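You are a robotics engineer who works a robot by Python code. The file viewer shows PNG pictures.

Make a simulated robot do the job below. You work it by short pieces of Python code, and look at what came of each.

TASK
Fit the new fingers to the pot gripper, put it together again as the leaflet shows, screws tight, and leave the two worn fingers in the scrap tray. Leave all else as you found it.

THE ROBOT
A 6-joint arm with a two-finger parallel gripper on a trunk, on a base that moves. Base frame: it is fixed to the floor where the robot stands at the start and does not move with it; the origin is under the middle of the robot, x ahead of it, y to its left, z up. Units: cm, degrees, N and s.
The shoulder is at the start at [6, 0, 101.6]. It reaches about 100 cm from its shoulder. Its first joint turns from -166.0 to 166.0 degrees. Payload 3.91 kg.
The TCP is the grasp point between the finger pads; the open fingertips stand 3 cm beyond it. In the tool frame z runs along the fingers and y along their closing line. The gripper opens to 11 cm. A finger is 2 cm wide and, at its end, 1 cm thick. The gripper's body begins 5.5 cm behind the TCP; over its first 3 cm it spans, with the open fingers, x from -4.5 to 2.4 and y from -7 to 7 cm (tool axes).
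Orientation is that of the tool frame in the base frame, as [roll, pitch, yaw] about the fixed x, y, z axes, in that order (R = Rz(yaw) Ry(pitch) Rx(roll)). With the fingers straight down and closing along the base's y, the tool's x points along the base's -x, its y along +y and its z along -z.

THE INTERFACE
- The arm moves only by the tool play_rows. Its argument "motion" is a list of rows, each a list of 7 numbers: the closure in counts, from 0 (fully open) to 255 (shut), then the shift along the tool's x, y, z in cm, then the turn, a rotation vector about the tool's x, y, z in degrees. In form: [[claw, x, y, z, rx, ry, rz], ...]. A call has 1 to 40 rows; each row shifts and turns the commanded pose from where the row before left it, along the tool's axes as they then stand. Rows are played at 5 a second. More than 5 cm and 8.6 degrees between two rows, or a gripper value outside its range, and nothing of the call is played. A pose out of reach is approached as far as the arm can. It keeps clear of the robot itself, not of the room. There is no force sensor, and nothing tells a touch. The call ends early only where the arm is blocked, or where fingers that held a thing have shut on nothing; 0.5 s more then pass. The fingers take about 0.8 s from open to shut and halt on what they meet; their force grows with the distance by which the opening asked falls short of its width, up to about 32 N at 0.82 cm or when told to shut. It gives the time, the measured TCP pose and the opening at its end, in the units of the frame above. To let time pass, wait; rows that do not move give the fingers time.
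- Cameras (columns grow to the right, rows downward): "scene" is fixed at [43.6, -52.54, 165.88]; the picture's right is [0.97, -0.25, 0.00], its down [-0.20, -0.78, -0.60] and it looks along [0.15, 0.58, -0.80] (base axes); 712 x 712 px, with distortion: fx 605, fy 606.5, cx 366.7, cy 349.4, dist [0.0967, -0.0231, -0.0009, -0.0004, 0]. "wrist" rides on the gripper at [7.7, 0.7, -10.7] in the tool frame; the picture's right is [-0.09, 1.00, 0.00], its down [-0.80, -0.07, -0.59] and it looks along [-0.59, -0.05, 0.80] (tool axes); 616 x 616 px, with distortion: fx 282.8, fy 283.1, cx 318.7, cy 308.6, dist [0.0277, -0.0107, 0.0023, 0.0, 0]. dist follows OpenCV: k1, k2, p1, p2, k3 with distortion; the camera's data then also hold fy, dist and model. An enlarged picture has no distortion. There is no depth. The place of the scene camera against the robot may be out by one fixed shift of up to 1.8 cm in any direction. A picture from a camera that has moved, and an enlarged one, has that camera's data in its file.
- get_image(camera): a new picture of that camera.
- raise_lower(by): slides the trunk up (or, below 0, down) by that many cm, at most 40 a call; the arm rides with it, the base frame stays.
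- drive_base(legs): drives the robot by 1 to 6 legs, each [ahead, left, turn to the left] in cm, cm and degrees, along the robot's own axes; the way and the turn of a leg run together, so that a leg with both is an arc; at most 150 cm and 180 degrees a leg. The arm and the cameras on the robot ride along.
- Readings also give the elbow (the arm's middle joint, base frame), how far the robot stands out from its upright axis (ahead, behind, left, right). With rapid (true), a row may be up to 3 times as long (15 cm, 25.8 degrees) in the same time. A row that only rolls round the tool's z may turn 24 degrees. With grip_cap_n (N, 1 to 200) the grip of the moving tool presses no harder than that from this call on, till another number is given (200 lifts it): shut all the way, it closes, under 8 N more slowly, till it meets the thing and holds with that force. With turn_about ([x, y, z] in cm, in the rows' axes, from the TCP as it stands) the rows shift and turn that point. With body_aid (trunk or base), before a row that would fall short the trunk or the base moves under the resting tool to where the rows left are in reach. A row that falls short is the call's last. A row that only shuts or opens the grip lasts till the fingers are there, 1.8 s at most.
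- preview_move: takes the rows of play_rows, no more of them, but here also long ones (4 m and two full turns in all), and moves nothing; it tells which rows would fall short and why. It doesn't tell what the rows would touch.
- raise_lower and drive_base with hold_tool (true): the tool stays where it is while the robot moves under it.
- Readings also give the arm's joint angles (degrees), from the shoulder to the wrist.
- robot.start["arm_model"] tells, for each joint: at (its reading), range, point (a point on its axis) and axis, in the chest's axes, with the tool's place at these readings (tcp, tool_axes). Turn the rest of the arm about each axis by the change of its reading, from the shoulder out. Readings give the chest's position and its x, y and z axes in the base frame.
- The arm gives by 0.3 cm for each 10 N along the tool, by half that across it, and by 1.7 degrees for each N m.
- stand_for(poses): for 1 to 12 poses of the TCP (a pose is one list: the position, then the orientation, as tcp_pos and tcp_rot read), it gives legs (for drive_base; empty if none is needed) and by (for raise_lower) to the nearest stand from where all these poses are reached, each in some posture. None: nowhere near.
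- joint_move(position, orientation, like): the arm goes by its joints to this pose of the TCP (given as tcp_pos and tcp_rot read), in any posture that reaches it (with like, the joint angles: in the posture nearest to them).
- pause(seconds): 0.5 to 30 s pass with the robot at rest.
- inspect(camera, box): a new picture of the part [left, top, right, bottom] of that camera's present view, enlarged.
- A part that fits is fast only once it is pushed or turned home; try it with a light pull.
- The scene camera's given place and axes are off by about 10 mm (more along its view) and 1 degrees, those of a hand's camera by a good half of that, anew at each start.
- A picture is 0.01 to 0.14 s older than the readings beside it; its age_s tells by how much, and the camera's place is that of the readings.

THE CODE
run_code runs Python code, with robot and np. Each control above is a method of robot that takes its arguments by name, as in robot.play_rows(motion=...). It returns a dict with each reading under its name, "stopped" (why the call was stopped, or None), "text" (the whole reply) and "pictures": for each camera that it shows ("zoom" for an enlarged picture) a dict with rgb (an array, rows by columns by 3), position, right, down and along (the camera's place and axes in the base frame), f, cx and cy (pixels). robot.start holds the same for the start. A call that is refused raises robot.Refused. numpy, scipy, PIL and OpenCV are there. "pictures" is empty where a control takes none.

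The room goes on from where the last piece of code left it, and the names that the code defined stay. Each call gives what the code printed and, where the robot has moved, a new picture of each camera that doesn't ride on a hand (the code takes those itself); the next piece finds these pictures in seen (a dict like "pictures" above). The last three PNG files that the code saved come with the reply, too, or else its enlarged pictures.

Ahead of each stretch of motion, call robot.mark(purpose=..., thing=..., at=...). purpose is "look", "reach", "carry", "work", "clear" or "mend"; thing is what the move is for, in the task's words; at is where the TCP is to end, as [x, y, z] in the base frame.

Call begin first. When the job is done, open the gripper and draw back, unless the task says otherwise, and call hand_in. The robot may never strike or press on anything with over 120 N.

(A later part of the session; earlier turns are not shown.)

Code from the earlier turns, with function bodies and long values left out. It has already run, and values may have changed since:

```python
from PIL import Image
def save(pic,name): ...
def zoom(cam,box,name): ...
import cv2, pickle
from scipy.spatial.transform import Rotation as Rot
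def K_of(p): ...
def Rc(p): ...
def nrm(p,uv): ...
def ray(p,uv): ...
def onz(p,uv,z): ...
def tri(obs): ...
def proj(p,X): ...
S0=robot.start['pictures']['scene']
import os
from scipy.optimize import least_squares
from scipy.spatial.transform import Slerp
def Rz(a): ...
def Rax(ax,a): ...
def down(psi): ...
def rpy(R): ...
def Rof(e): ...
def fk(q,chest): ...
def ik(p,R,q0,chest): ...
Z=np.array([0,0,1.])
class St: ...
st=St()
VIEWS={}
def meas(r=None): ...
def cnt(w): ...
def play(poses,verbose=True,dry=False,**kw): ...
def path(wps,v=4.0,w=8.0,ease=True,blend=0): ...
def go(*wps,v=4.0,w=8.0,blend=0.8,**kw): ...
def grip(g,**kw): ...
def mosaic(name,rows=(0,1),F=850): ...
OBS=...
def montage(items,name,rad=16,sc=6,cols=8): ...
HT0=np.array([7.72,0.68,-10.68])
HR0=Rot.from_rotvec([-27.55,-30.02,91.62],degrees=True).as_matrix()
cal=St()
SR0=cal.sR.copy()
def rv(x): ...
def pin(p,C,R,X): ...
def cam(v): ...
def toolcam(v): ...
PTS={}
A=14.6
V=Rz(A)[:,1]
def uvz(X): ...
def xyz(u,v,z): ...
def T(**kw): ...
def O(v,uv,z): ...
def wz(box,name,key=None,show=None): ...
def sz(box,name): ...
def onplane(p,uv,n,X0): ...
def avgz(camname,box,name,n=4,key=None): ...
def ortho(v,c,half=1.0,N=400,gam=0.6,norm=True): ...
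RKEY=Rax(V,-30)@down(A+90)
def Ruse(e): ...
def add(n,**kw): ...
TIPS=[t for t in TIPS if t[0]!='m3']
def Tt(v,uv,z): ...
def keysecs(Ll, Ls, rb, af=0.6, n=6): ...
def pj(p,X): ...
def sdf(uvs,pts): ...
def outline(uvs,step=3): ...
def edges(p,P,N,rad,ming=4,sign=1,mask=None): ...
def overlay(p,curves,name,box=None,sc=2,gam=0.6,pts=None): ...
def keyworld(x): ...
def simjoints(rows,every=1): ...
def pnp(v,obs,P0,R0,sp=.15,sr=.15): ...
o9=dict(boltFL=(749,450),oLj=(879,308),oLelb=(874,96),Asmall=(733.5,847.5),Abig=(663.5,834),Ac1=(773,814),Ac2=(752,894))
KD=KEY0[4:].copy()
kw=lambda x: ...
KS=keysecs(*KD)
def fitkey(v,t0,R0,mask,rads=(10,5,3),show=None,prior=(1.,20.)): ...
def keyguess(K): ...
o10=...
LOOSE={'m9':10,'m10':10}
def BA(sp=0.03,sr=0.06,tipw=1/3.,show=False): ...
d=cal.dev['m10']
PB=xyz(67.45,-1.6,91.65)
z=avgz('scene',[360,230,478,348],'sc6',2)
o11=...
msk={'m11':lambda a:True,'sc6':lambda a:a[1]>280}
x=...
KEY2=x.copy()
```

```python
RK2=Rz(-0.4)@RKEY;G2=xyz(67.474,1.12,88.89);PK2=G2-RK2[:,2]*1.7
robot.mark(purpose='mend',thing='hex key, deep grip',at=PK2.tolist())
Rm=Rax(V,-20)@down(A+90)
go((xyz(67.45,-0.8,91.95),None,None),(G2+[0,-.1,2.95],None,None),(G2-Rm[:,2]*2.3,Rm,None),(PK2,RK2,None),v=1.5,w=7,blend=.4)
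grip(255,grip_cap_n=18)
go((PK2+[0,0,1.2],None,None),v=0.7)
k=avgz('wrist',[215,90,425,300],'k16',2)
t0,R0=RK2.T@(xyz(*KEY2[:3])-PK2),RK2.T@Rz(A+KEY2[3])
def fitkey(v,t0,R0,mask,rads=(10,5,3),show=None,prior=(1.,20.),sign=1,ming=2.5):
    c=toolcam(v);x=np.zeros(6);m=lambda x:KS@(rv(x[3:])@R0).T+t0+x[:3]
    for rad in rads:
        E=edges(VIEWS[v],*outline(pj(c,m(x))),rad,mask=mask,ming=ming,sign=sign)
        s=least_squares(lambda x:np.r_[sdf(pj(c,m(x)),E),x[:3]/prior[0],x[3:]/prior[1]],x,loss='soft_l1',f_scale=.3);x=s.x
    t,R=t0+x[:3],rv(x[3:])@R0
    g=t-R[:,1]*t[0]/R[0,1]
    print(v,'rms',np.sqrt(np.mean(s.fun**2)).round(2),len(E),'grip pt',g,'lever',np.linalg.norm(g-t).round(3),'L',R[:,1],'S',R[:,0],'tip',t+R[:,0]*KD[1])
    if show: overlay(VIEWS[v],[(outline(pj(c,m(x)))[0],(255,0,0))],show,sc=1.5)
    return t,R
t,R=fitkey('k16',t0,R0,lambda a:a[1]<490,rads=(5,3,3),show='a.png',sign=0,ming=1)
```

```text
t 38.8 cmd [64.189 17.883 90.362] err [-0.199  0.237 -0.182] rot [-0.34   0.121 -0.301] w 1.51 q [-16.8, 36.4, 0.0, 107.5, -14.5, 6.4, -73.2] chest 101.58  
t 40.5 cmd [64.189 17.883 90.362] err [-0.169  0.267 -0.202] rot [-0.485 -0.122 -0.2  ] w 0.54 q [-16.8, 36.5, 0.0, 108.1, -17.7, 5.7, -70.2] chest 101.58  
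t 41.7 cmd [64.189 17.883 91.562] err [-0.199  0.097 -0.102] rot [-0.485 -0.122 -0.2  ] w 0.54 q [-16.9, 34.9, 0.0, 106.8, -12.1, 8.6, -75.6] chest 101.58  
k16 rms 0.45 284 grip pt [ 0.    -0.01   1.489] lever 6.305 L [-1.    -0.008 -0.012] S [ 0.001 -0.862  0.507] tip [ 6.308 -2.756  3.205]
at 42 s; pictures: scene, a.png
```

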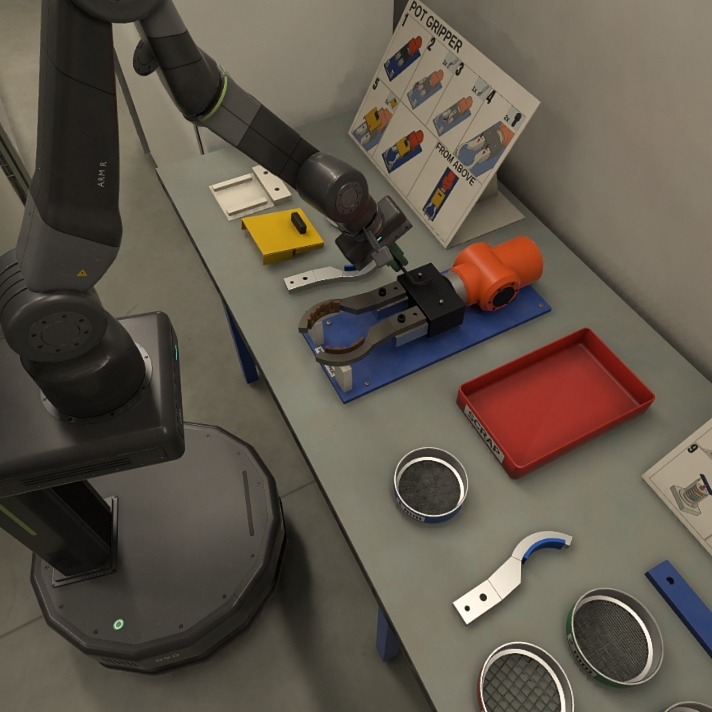

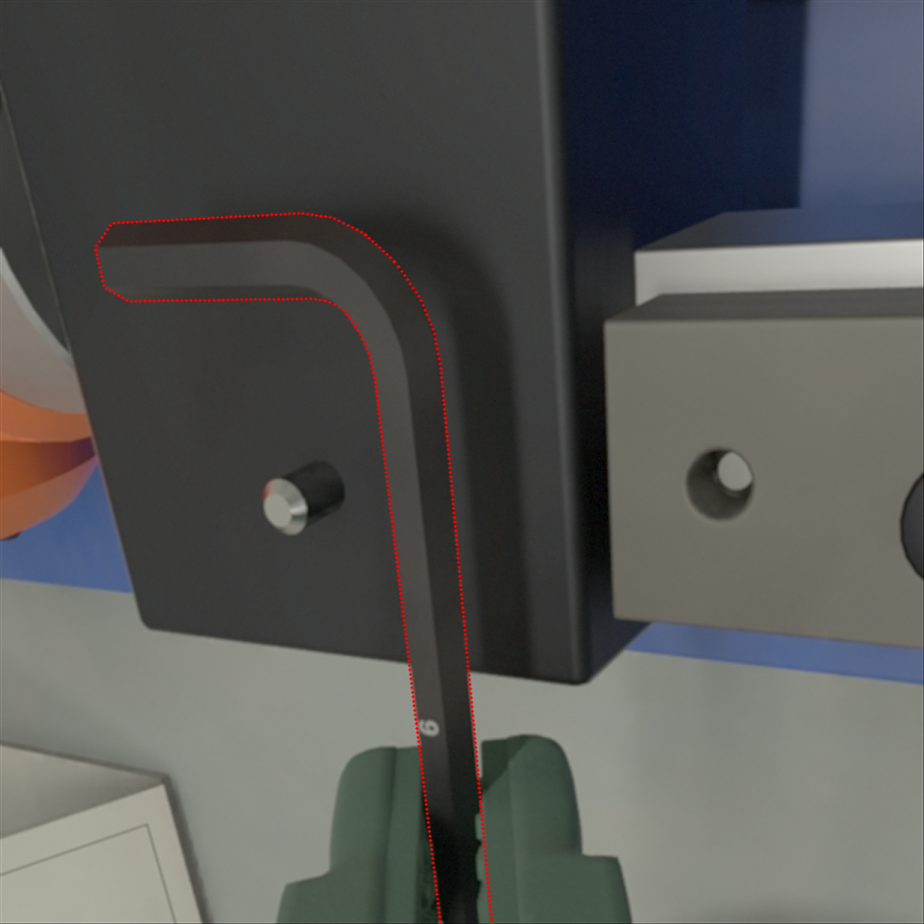

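```python
Kt,KR=t,R
def keyR(e): # key frame in base: short leg down, long leg at table azimuth e
    L=Rz(A+e)[:,0];S=-Z;return np.stack([S,L,np.cross(S,L)],1)
def keypose(tip,e):
    R=keyR(e)@KR.T;return np.array(tip)-R@(Kt+KR[:,0]*KD[1]),R
p,R=keypose(PTS['sL']+[0,0,1.5],121)
sl=Slerp([0,1],Rot.from_matrix([st.R,R]))
rows=path([(st.P+[0,0,2.5],sl(.08).as_matrix(),None),((st.P+p)/2+[0,0,2.8],sl(.55).as_matrix(),None),(p,R,None)],v=2.5,w=7,blend=.8)
simjoints(rows,2)
for p_,R_,_ in rows[::2]: print(uvz(p_+R_@(Kt+KR[:,0]*KD[1])).round(1),uvz(p_+R_@np.array([2.2,-5.5,-5.5])).round(1))
robot.mark(purpose='carry',thing='hex key to the left screw',at=keypose(PTS['sL']-[0,0,.4],120)[0].tolist())
play(rows)
m12=mosaic('m12');k=avgz('wrist',[215,90,425,300],'k17',2,key='m12');t,R=fitkey('k17',Kt,KR,lambda a:a[1]<490,rads=(5,3,3),show='a.png',sign=0,ming=1)
```

```text
0 [66.6  1.1 92.4] [-17.  34.   0. 104.  -5.  15. -84.] 0.0 wrist [ 57.2   1.3 110.6]
2 [66.1  1.3 94.4] [-18.  33.   0.  97.  -5.  34. -88.] 0.0 wrist [ 60.3   2.1 114. ]
4 [65.2  1.6 94.9] [-19.  35.   0.  91.  -7.  50. -90.] 0.0 wrist [ 63.6   3.4 115.3]
6 [64.2  1.9 95.5] [-20.  38.   0.  85.  -8.  65. -93.] 0.0 wrist [ 66.8   4.9 115.6]
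8 [63.3  2.3 95.8] [-22.  42.   0.  80. -10.  79. -96.] 0.0 wrist [ 69.8   6.7 114.7]
10 [62.3  2.6 95.4] [-23.  46.   0.  77. -12.  90. -99.] 0.0 wrist [ 72.3   8.7 112.2]
12 [61.3  2.9 95. ] [ -25.   51.    0.   74.  -15.  100. -103.] 0.0 wrist [ 74.2  10.6 108.9]
14 [60.4  3.2 94.7] [ -26.   55.    0.   73.  -17.  107. -106.] 0.0 wrist [ 75.2  12.3 105.7]
15 [60.3  3.3 94.7] [ -27.   56.    0.   72.  -18.  109. -106.] 0.0 wrist [ 75.3  12.6 105. ]
[70.6 -5.2 91. ] [69.  -1.  99.9]
[70.1 -4.9 92.4] [ 70.   -0.2 101.3]
[69.1 -4.4 92.5] [ 70.5   0.8 100.9]
[67.9 -4.  92.6] [ 70.7   1.8 100.3]
[66.7 -3.7 92.5] [70.6  2.8 99.1]
[65.3 -3.3 91.8] [70.1  3.7 97. ]
[63.9 -3.1 91.2] [69.2  4.6 94.9]
[62.7 -2.8 90.7] [68.1  5.3 93.1]
t 45.2 cmd [57.497 18.362 94.654] err [ 0.033  0.188 -0.164] rot [-0.279  0.047 -0.307] w 0.54 q [-26.8, 56.1, 0.0, 72.4, -17.6, 108.8, -105.8] chest 101.63  
k17 rms 0.31 327 grip pt [ 0.    -0.008  1.561] lever 6.298 L [-1.    -0.008 -0.007] S [ 0.003 -0.864  0.504] tip [ 6.308 -2.761  3.237]
at 45 s; pictures: scene, m12.png, a.png
```

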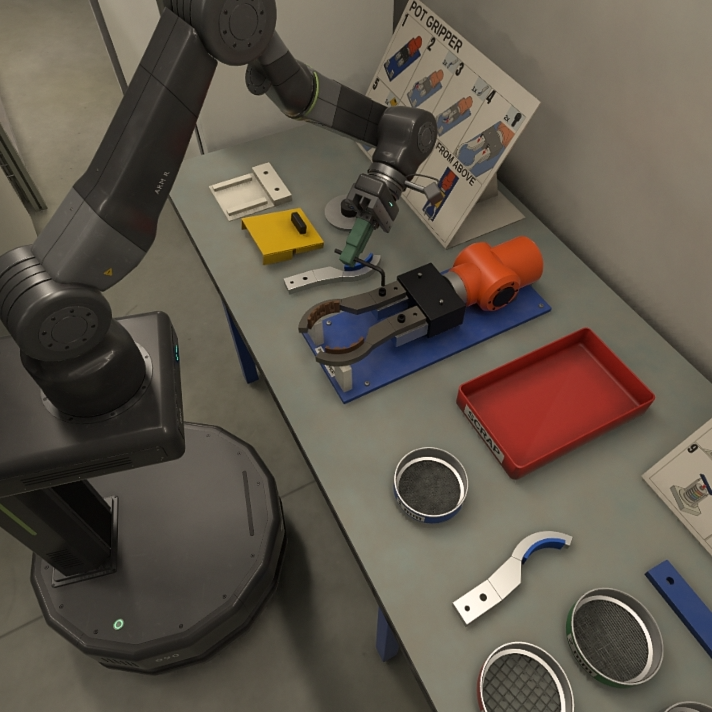

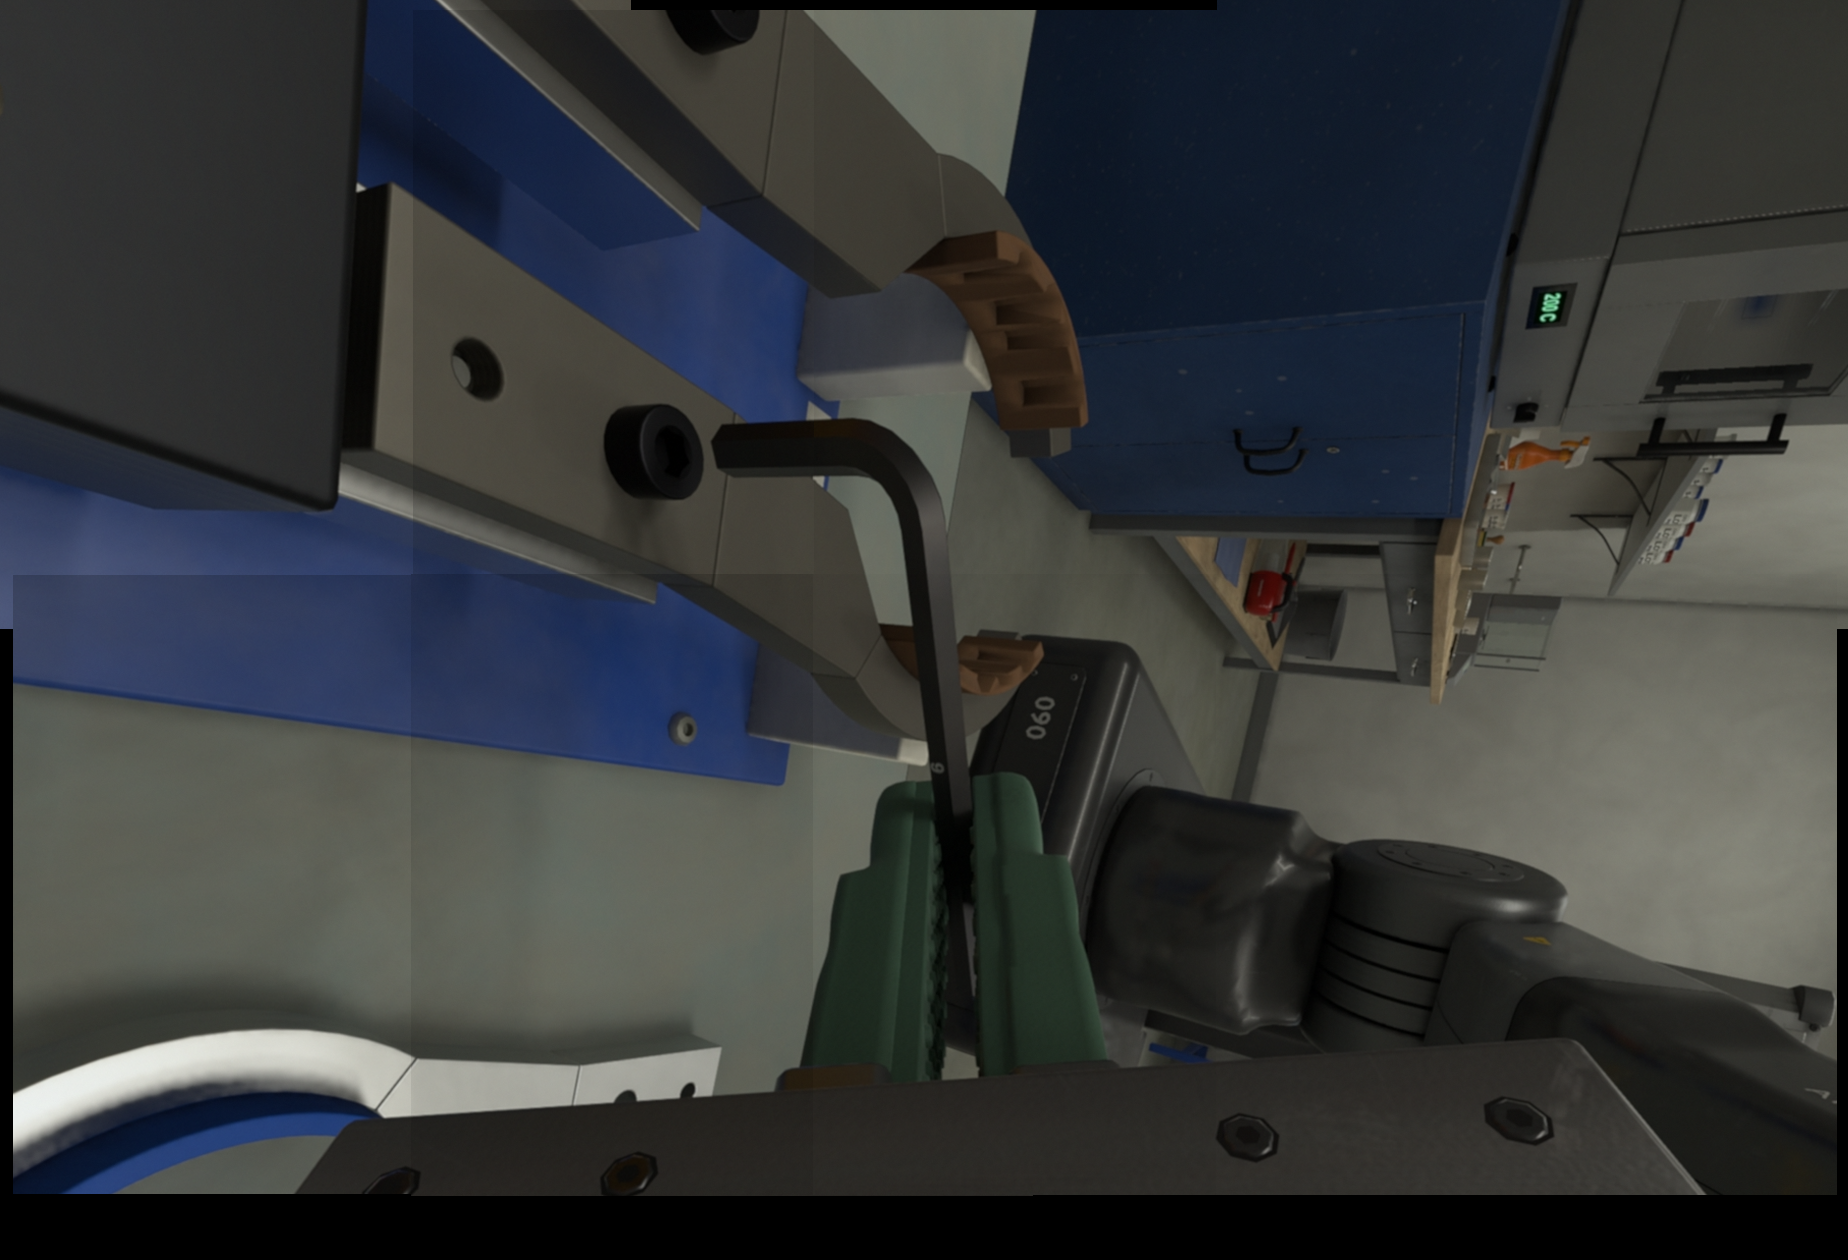

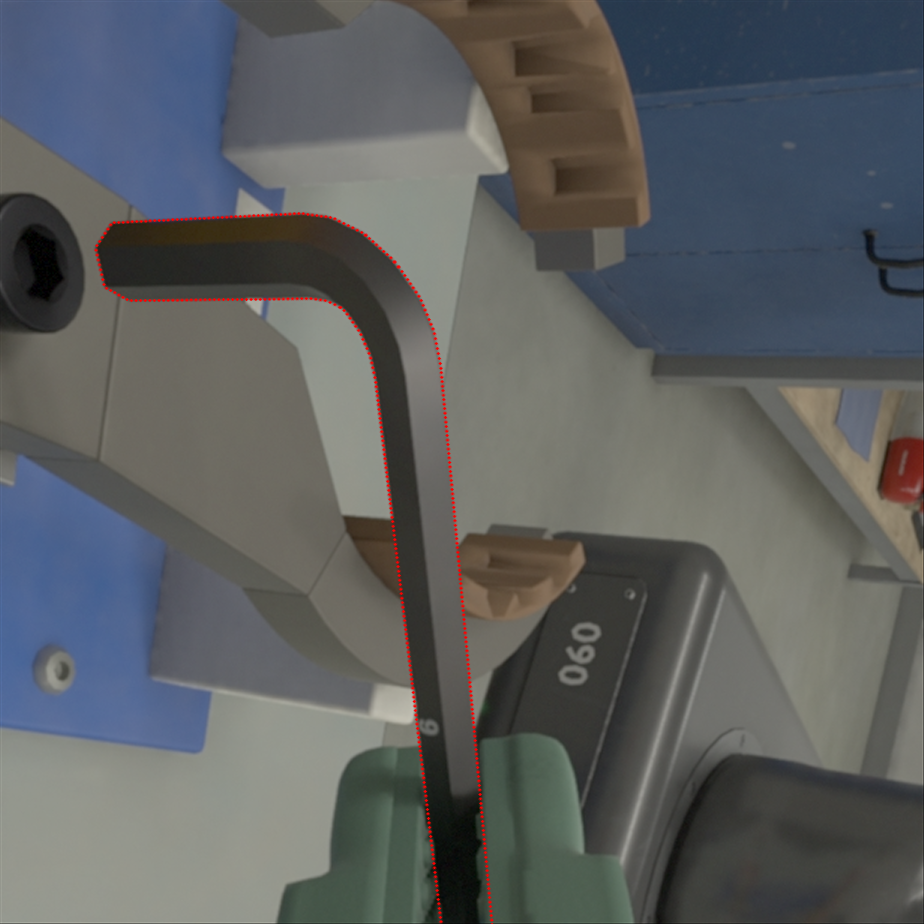

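```python
o12=dict(boltFL=(687,729.5),sL=(672,451.5),pL=(478,369),Le1=(391,184),Lj1=(736,413),Lj2=(713,586),oLj=(856,678),oLelb=(848,509),oRelb=(880,291),oRj=(939,153),Rj2=(763,195),jawR2=(700,230),Ac1=(721,1048),Aj1=(579,1066),Aj3=(416,1059))
for n,uv in o12.items(): add(n,m12=uv)
LOOSE.update(m11=3,m12=5)
BA()
z=avgz('scene',[320,220,438,338],'sc7',2)
def camP(v,P,R):
    p=dict(VIEWS[v]);RR=R@cal.R;p.update(position=P+R@cal.t,right=RR[:,0],down=RR[:,1],along=RR[:,2]);return p
def fitkeyW(cams,masks,t0,R0,rads=(6,3,3),show=None):
    x=np.zeros(6);m=lambda x:KS@(rv(x[3:])@R0).T+t0+x[:3]
    for rad in rads:
        E=[edges(c,*outline(pj(c,m(x))),rad,mask=mk,ming=1.5,sign=0) for c,mk in zip(cams,masks)]
        s=least_squares(lambda x:np.r_[np.concatenate([sdf(pj(c,m(x)),e) for c,e in zip(cams,E)]),x[:3],x[3:]/20],x,loss='soft_l1',f_scale=.3);x=s.x
    t,R=t0+x[:3],rv(x[3:])@R0
    print('rms',np.sqrt(np.mean(s.fun**2)).round(2),'tip',uvz(t+R[:,0]*KD[1]),'S',uvz(R[:,0]),'e',np.degrees(np.arctan2(*uvz(R[:,1])[[1,0]])).round(2))
    if show: Image.fromarray(np.hstack([overlay(c,[(outline(pj(c,m(x)))[0],(255,0,0))],None,sc=900.5/c['rgb'].shape[0]) for c in cams])).save(show)
    return t,R
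d=cal.dev['m12'];Pa,Ra=st.P+d[:3],rv(d[3:])@st.R
tw,Rw=fitkeyW([cam('k17'),cam('sc7')],[lambda a:a[1]<490,lambda a:a[0]>235],Pa+Ra@t,Ra@R,show='a.png')
print(uvz(PTS['sL']),uvz(PTS['sR']),Ra.T@(tw-Pa),t)
```

```text
hand [ 0.023  0.032 -0.166 -0.054 -0.39   0.439] scene [-0.908  0.454 -1.169 -0.453 -0.387 -0.77 ] tip [-0.049 -0.184]
rms 0.7929775545815659 [('covFL', 'zs2', [-0.6, -3.3]), ('hb1', 'sk3', [-0.6, -2.2])]
m1 [ 0.007 -0.014 -0.008 -0.036  0.002  0.014]
m10 [-0.215 -0.131 -0.114  0.219  0.207  0.003]
m11 [-0.065  0.018  0.016 -0.029 -0.228 -0.034]
m12 [ 0.164  0.095 -0.096  0.085 -0.08  -0.415]
m2 [-0.014  0.013  0.002  0.017  0.028  0.093]
m3 [ 0.007 -0.026  0.012 -0.021 -0.016 -0.003]
m4 [-0.012  0.02  -0.004  0.002  0.038 -0.051]
m6 [ 0.036  0.037 -0.009  0.001 -0.01  -0.032]
m7 [-0.022  0.001  0.018  0.008  0.04  -0.093]
m8 [ 0.005 -0.033 -0.007 -0.022 -0.023  0.066]
m9 [-0.064 -0.128  0.033  0.3   -0.172 -0.049]
rms 0.44 tip [62.537 -2.771 90.505] S [ 0.007  0.003 -1.   ] e 120.84
[62.431 -2.832 89.221] [62.439 -9.203 89.211] [6.288 0.031 1.632] [6.298 0.04  1.603]
at 45 s; pictures: a.png
```

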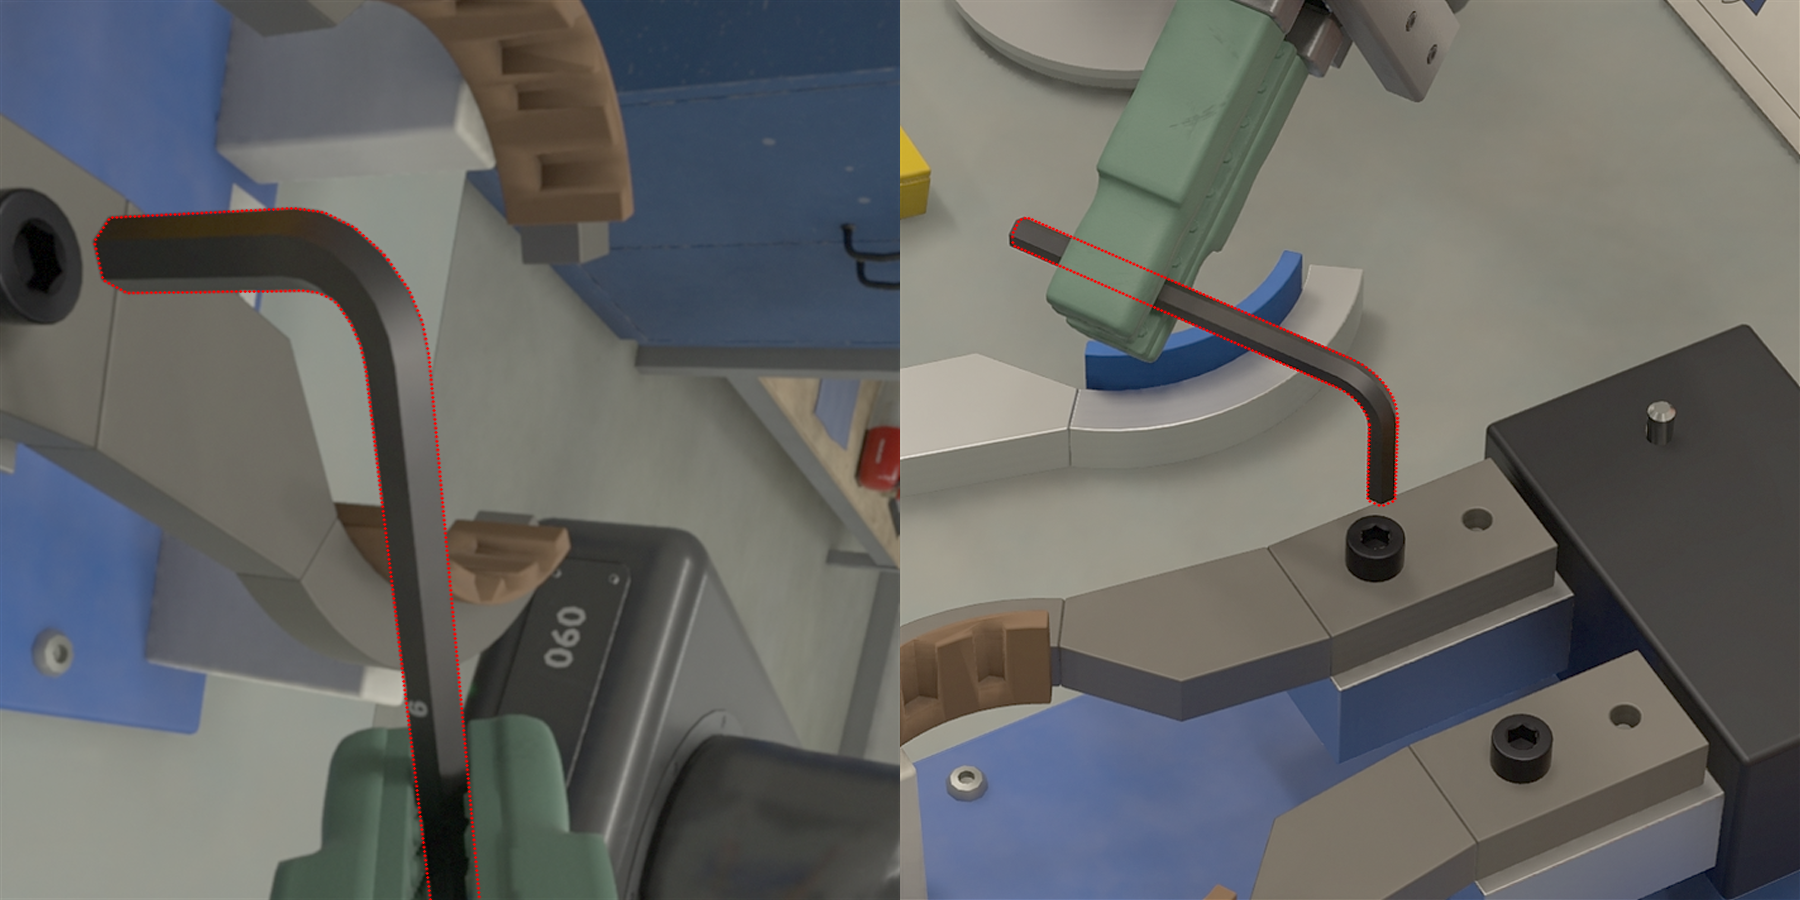

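```python
Kt,KR=Ra.T@(tw-Pa),Ra.T@Rw
st.dev=cal.dev['m12'].copy()
def aim(P,R,g=None): return (np.array(P)-st.dev[:3],rv(st.dev[3:]).T@R,g)
def actual(): return st.P+st.dev[:3],rv(st.dev[3:])@st.R
def gray(p): return p.get('fl',p['rgb']).astype(np.float32).mean(2)
def track(c,cr,X,half=13,srch=28,uvr=None):
    uv=pj(c,X);g=gray(c)
    if not(half+srch<uv[0]<g.shape[1]-half-srch and half+srch<uv[1]<g.shape[0]-half-srch): return None,0
    a=np.arange(-half,half+1);xx,yy=np.meshgrid(uv[0]+a,uv[1]+a)
    d=np.stack([(xx-c['cx'])/c['f'],(yy-c['cy'])/c['f'],np.ones_like(xx)],-1)@Rc(c).T
    q=pj(cr,c['position']+d*((X[2]-c['position'][2])/d[...,2:]))
    if uvr is not None: q=q+np.array(uvr)-pj(cr,X)
    q=q.astype(np.float32);tpl=cv2.remap(gray(cr),q[...,0],q[...,1],cv2.INTER_CUBIC)
    win=cv2.getRectSubPix(g,(2*(half+srch)+1,)*2,(float(uv[0]),float(uv[1])));m=cv2.matchTemplate(win,tpl,cv2.TM_CCOEFF_NORMED)
    j,i=np.unravel_index(m.argmax(),m.shape)
    if min(i,j)==0 or max(i,j)==2*srch: return None,0
    sub=lambda a,b,c_:0.5*(a-c_)/(a-2*b+c_)
    return uv+np.array([i+sub(*m[j,i-1:i+2])-srch,j+sub(*m[j-1:j+2,i])-srch]),m.max()
GONE=set()
def relocate(v,ref,thr=0.8,sp=.3,sr=.3,quiet=False):
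    p=VIEWS[v];c=camP(v,*actual());o={}
    for n in OBS:
        if ref in OBS[n] and n in PTS and n not in GONE:
            uv,s=track(c,cam(ref),PTS[n],uvr=OBS[n][ref])
            if s>thr: o[n]=uv
    return locate(v,o,sp,sr)
def locate(v,o,sp=.3,sr=.3):
    p=VIEWS[v];x=st.dev.copy()
    for it in range(2):
        def f(x):
            R=rv(x[3:])@p['R'];C=p['P']+x[:3]+R@cal.t
            return np.r_[np.concatenate([pin(p,C,R@cal.R,PTS[n])-uv for n,uv in o.items()]),(x-st.dev)/np.array([sp]*3+[sr]*3)]
        s=least_squares(f,x,loss='cauchy' if it else 'soft_l1',f_scale=1.5);x=s.x;e=np.linalg.norm(s.fun[:-6].reshape(-1,2),axis=1)
        bad=[(n,round(k,1)) for n,k in zip(o,e) if k>3.5]
        if it==0: print('  dropped',bad) if bad else None;o={n:uv for (n,uv),k in zip(o.items(),e) if k<=3.5}
    for n,uv in o.items(): OBS[n][v]=tuple(uv)
    st.dev=x.copy();cal.dev[p.get('key',v)]=x.copy();print('locate',v,len(o),'pts rms',np.sqrt(np.mean(e**2)).round(2),'dev',x)
def keycheck(tag,ref,sbox=[320,220,438,338],smask=lambda a:True,show='a.png'):
    m=mosaic('m'+tag);relocate('m'+tag,ref);os.remove('m'+tag+'.png')
    avgz('wrist',[195,95,355,255],'k'+tag,2,key='m'+tag);avgz('scene',sbox,'s'+tag,2)
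    Pa,Ra=actual()
    tw,Rw=fitkeyW([cam('k'+tag),cam('s'+tag)],[lambda a:True,smask],Pa+Ra@Kt,Ra@KR,show=show)
    t,R=Ra.T@(tw-Pa),Ra.T@Rw;print('in hand: shift',t-Kt,'turn',Rot.from_matrix(R@KR.T).as_rotvec(degrees=True))
    return t,R
robot.mark(purpose='work',thing='left screw, with the hex key',at=keypose(PTS['sL']-[0,0,.4],120)[0].tolist())
go(aim(*keypose(PTS['sL']+[0,0,.15],120)),v=0.7)
t,R=keycheck('13','m12');print(uvz(PTS['sL']))
```

```text
t 46.6 cmd [57.514 18.348 93.515] err [-0.004  0.262 -0.055] rot [-0.276 -0.166 -0.063] w 0.54 q [-26.7, 57.3, 0.0, 72.2, -17.3, 108.2, -105.0] chest 101.63  
  dropped [('sL', np.float64(11.6))]
locate m13 13 pts rms 0.97 dev [ 0.114  0.082 -0.033 -0.036 -0.319 -0.136]
rms 0.71 tip [62.427 -2.835 89.447] S [ 0.01  -0.001 -1.   ] e 120.52
in hand: shift [-0.002 -0.003  0.024] turn [ 0.392  0.249 -0.047]
[62.431 -2.832 89.221]
at 47 s; pictures: scene, a.png
```

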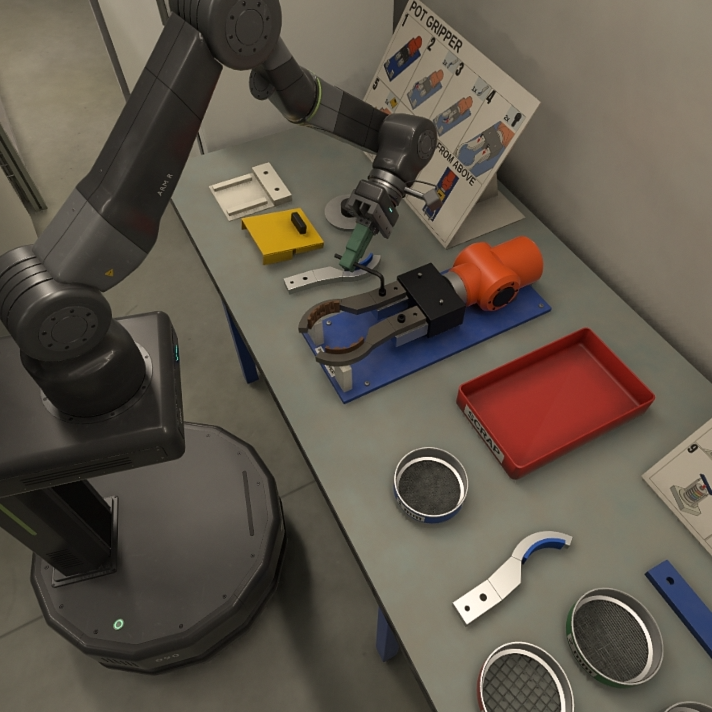

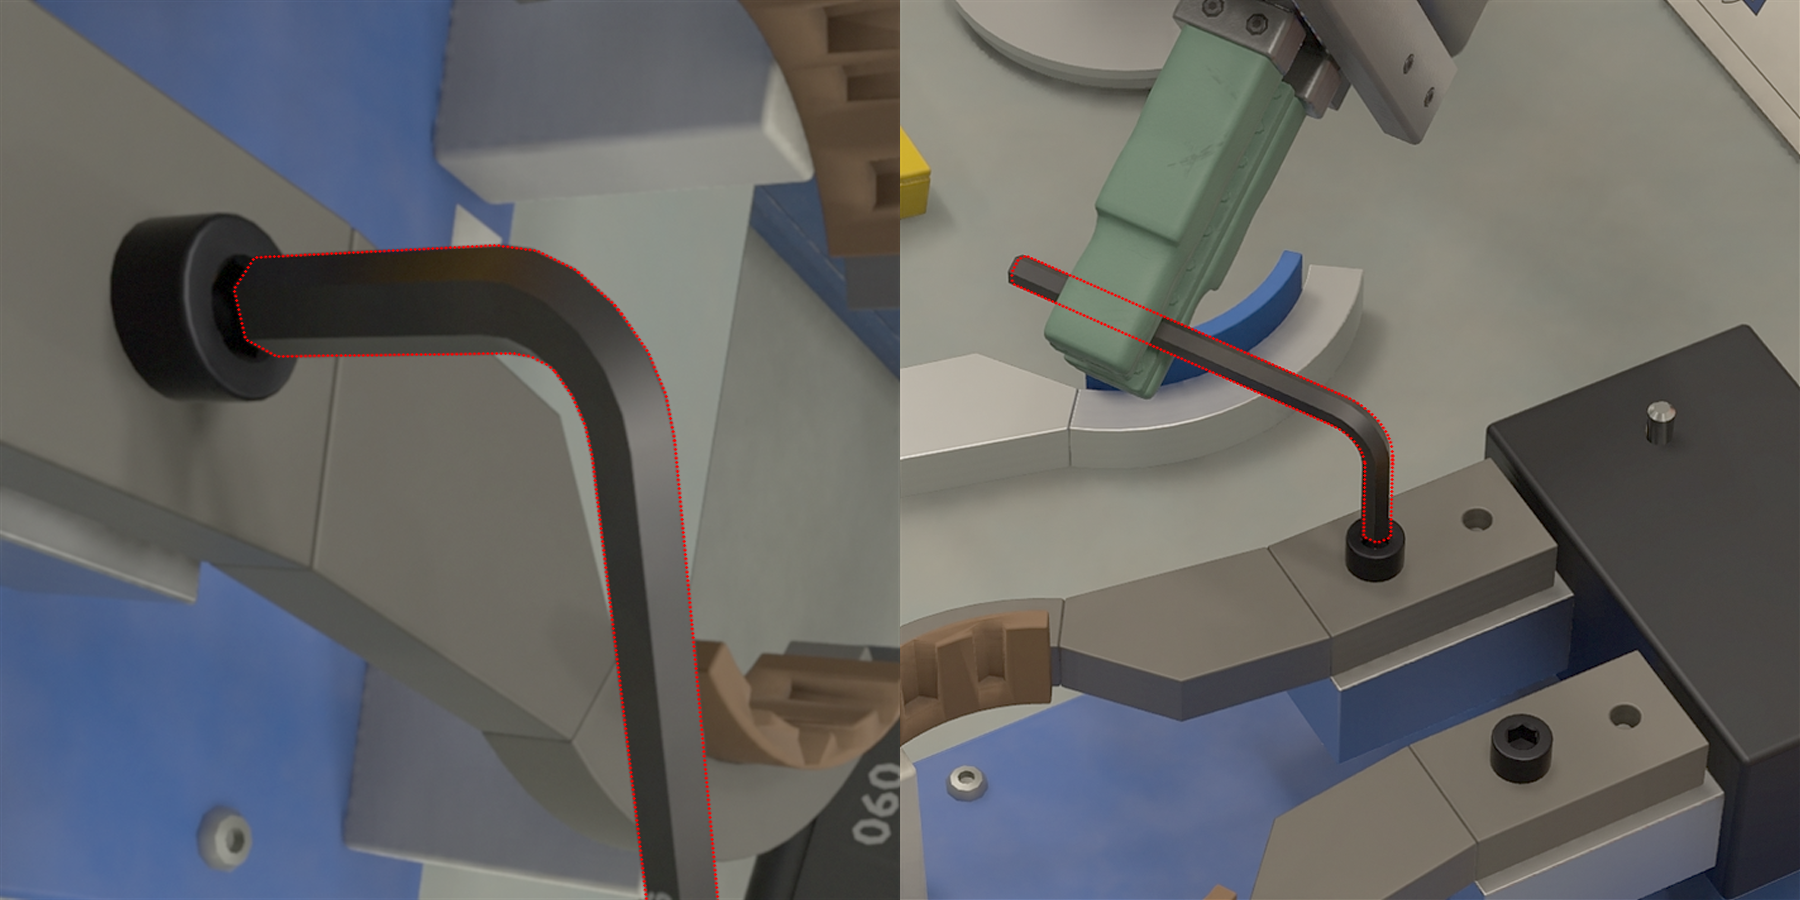

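```python
GONE|={'sL','sR'}
go((st.P-[0,0,0.66],None,None),v=0.4)
t,R=keycheck('14','m12')
```

```text
t 47.8 cmd [57.514 18.348 92.855] err [-0.104  0.182 -0.195] rot [-0.416 -0.31   0.137] w 0.54 q [-26.8, 57.9, 0.0, 72.4, -17.3, 107.5, -104.6] chest 101.63  
  dropped [('oLelb', np.float64(8.7)), ('oLj', np.float64(33.6)), ('Lj1', np.float64(3.6))]
locate m14 11 pts rms 0.98 dev [ 0.072  0.085 -0.023 -0.099 -0.435 -0.094]
rms 0.54 tip [62.349 -2.861 88.832] S [-0.007 -0.017 -1.   ] e 120.6
in hand: shift [-0.008  0.009 -0.002] turn [-0.966  0.367  0.089]
at 48 s; pictures: scene, a.png
```

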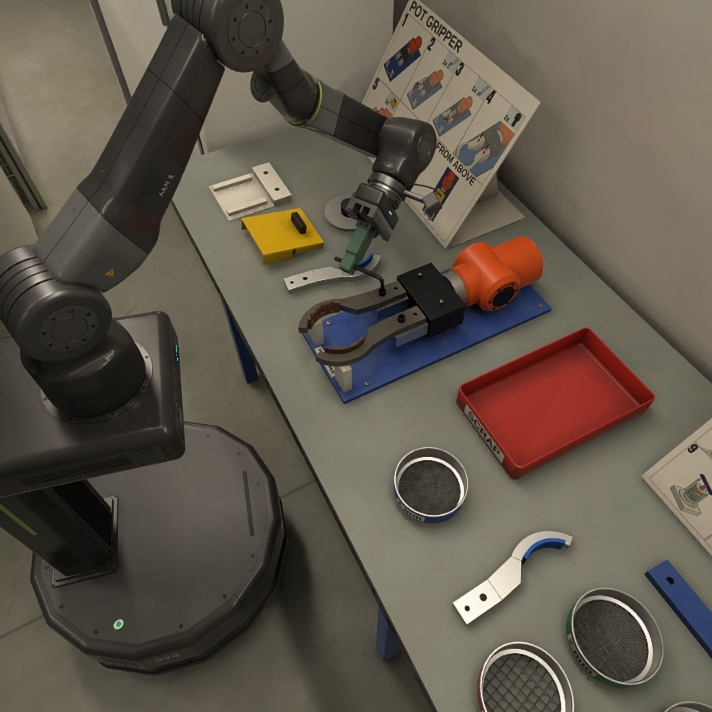

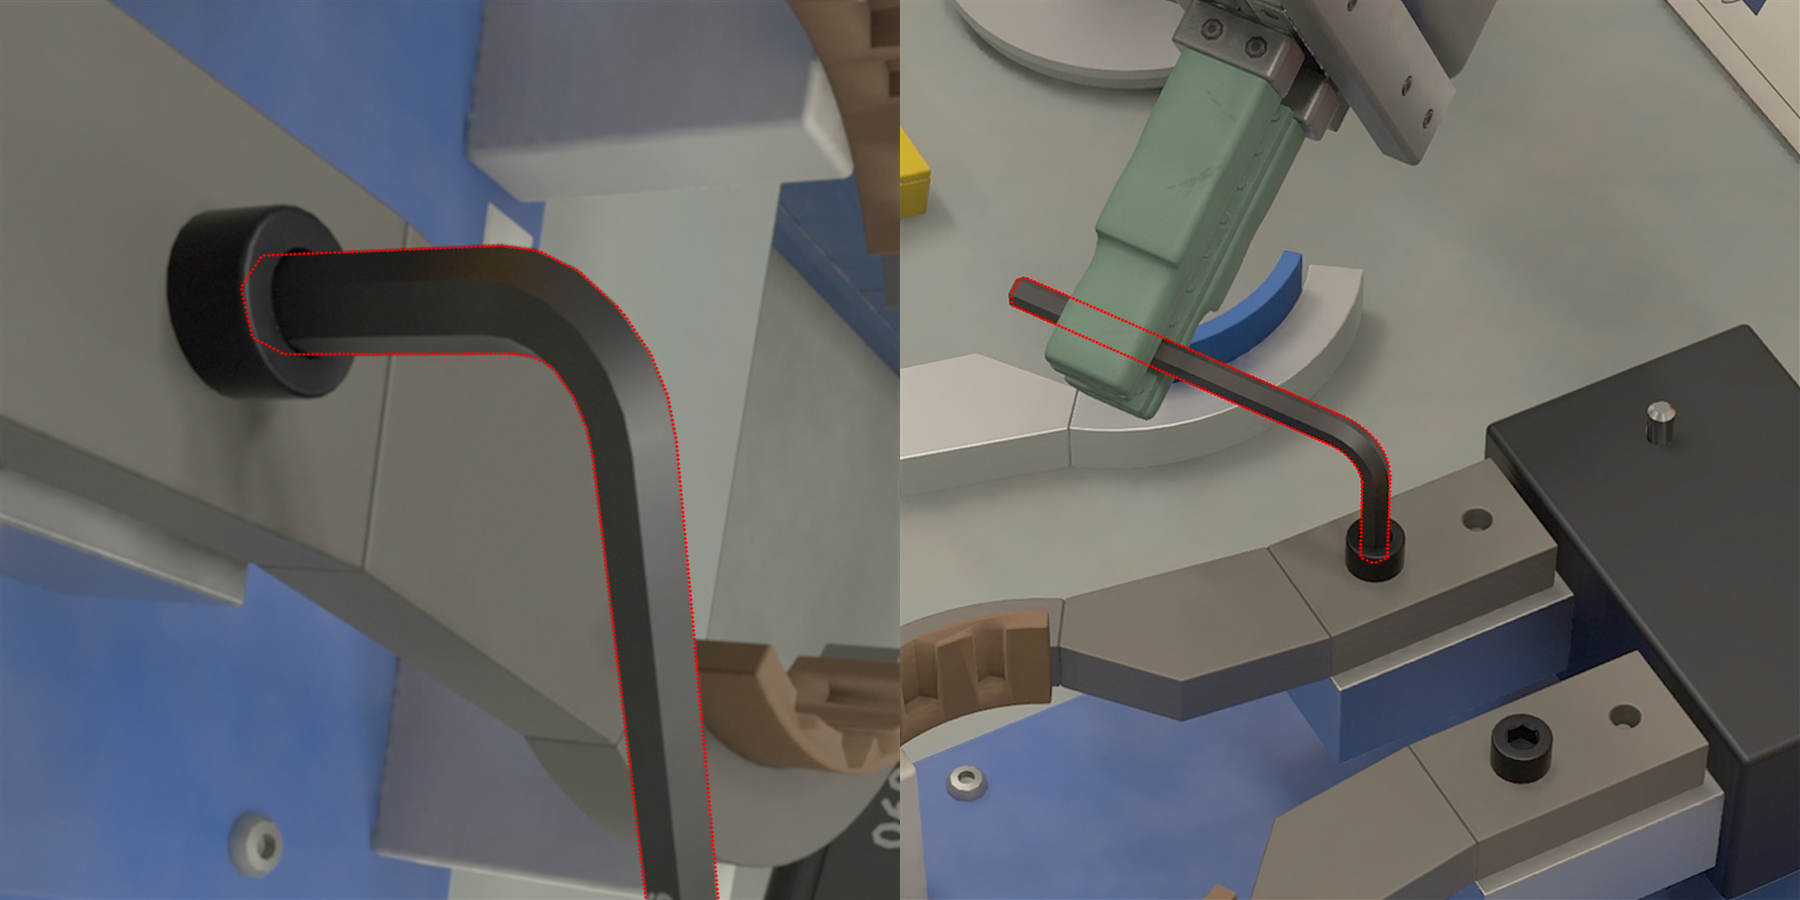

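```python
def keycheck(tag,ref,sbox=[305,225,423,343],show='a.png',hide=True):
    m=mosaic('m'+tag);relocate('m'+tag,ref);os.remove('m'+tag+'.png')
    avgz('wrist',[195,95,355,255],'k'+tag,2,key='m'+tag);avgz('scene',sbox,'s'+tag,2)
    Pa,Ra=actual();tip=Pa+Ra@(Kt+KR[:,0]*KD[1]);cs=[cam('k'+tag),cam('s'+tag)]
    mk=[(lambda a,c=c:(not hide) or np.linalg.norm(a-pj(c,tip))>0.75*c['f']/np.linalg.norm(tip-c['position'])) for c in cs]
    tw,Rw=fitkeyW(cs,mk,Pa+Ra@Kt,Ra@KR,rads=(10,5,3),show=show)
    t,R=Ra.T@(tw-Pa),Ra.T@Rw;print('in hand: shift',t-Kt,'turn',Rot.from_matrix(R@KR.T).as_rotvec(degrees=True))
    return t,R
def arc(c,ang,step=4.,dz=0.,g=None):
    n=max(1,int(np.ceil(abs(ang)/step)));P,R=st.P.copy(),st.R.copy()
    return [(c+Rz(ang*k/n)@(P-c)+[0,0,dz*k/n],Rz(ang*k/n)@R,st.g if g is None else g) for k in range(1,n+1)]
CL=PTS['sL']-st.dev[:3];DEV0=st.dev.copy()
robot.mark(purpose='work',thing='left screw: loosen with the hex key',at=(CL+Rz(80)@(st.P-CL)).tolist())
play([(st.P-[0,0,.08],st.R,255)]+[(p-[0,0,.08],R,g) for p,R,g in arc(CL,15,2.5)],grip_cap_n=200)
t,R=keycheck('15','m12')
```

```text
t 49.8 cmd [56.228 17.246 92.775] err [-0.158  0.274 -0.115] rot [-0.213 -0.008 -0.263] w 0.51 q [-30.1, 54.6, 0.0, 81.8, -26.2, 98.8, -110.5] chest 101.63  
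  dropped [('pL', np.float64(7.9))]
locate m15 8 pts rms 0.79 dev [ 0.137  0.127  0.044  0.087 -0.097 -0.331]
rms 0.56 tip [62.373 -2.886 88.786] S [-0.007 -0.019 -1.   ] e 135.43
in hand: shift [-0.011  0.021  0.017] turn [-1.067  0.516  0.213]
at 50 s; pictures: scene, a.png
```

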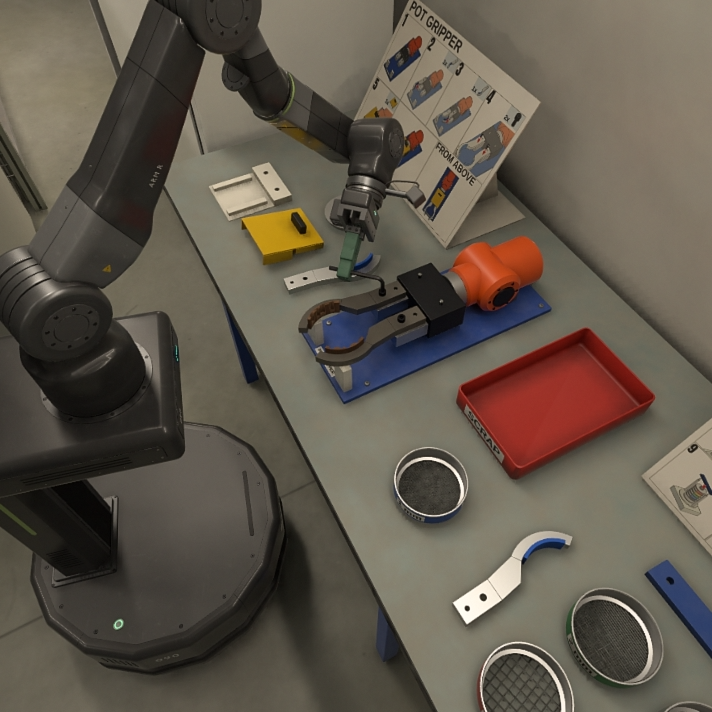

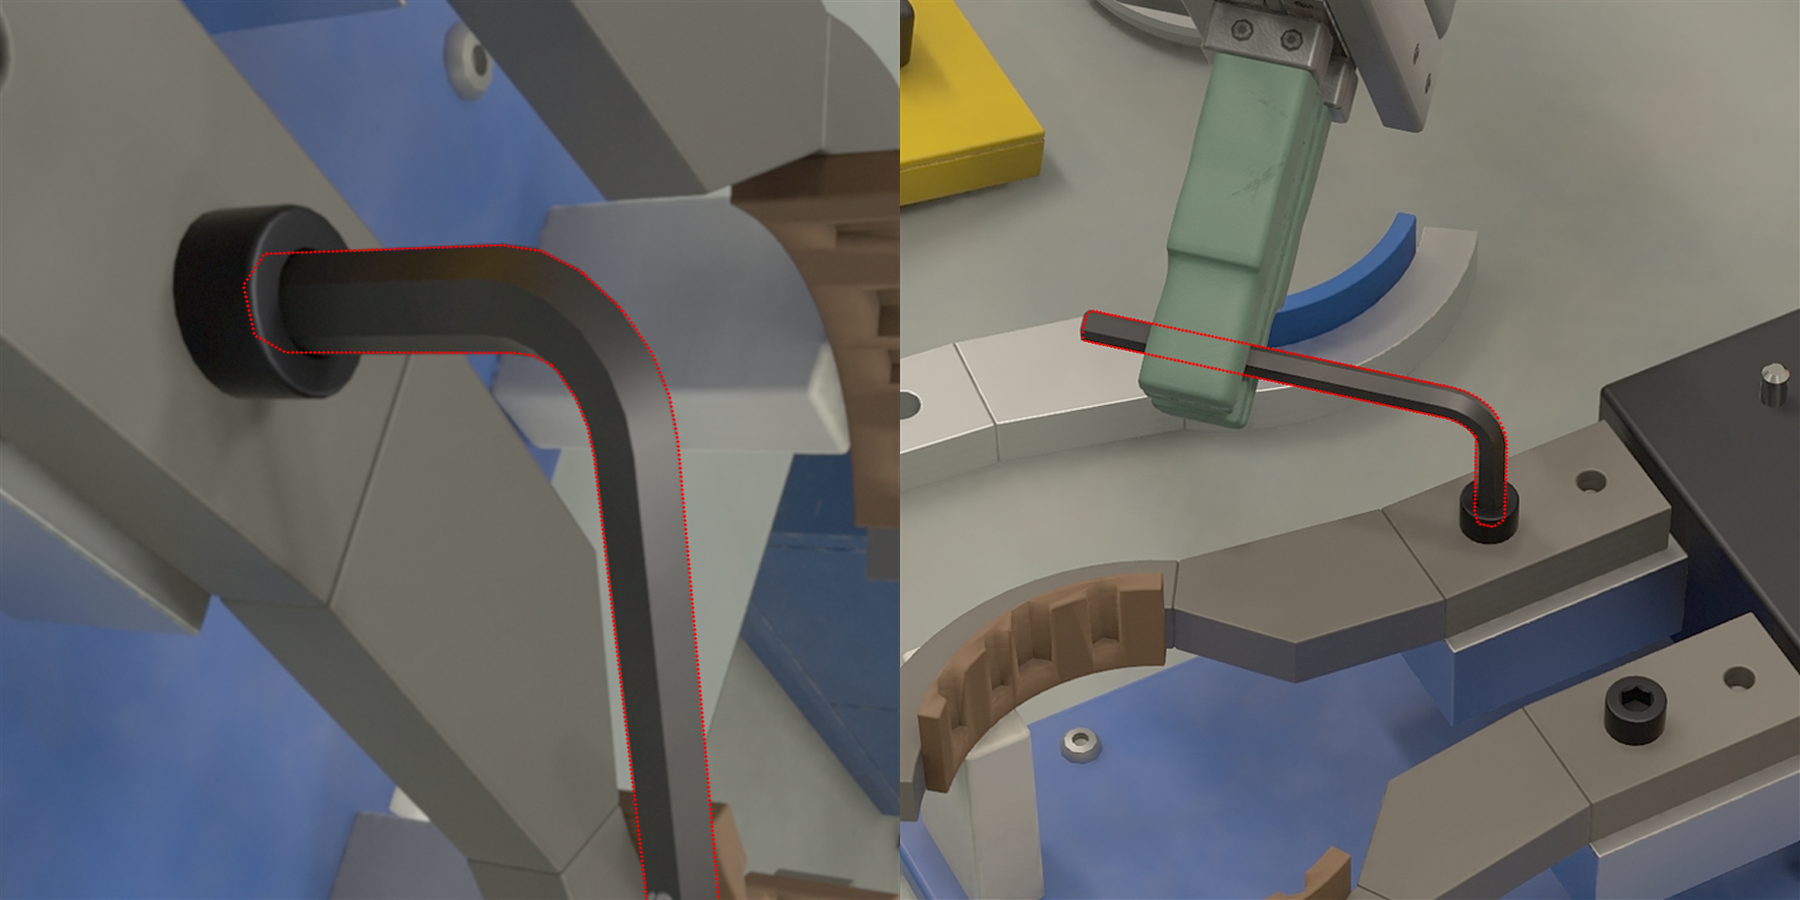

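```python
play(arc(CL,20,3.4))
t,R=keycheck('16','m15')
```

```text
t 51.2 cmd [55.037 15.333 92.775] err [-0.157  0.237  0.025] rot [-0.377  0.051 -0.262] w 0.51 q [-33.4, 49.9, 0.0, 95.7, -39.5, 85.8, -114.3] chest 101.62  
locate m16 5 pts rms 0.66 dev [ 0.136  0.13   0.049  0.055 -0.042 -0.294]
rms 0.7 tip [62.418 -2.881 88.794] S [-0.004 -0.015 -1.   ] e 155.25
in hand: shift [ 0.     0.008 -0.01 ] turn [-0.837  0.16   0.029]
at 51 s; pictures: scene, a.png
```

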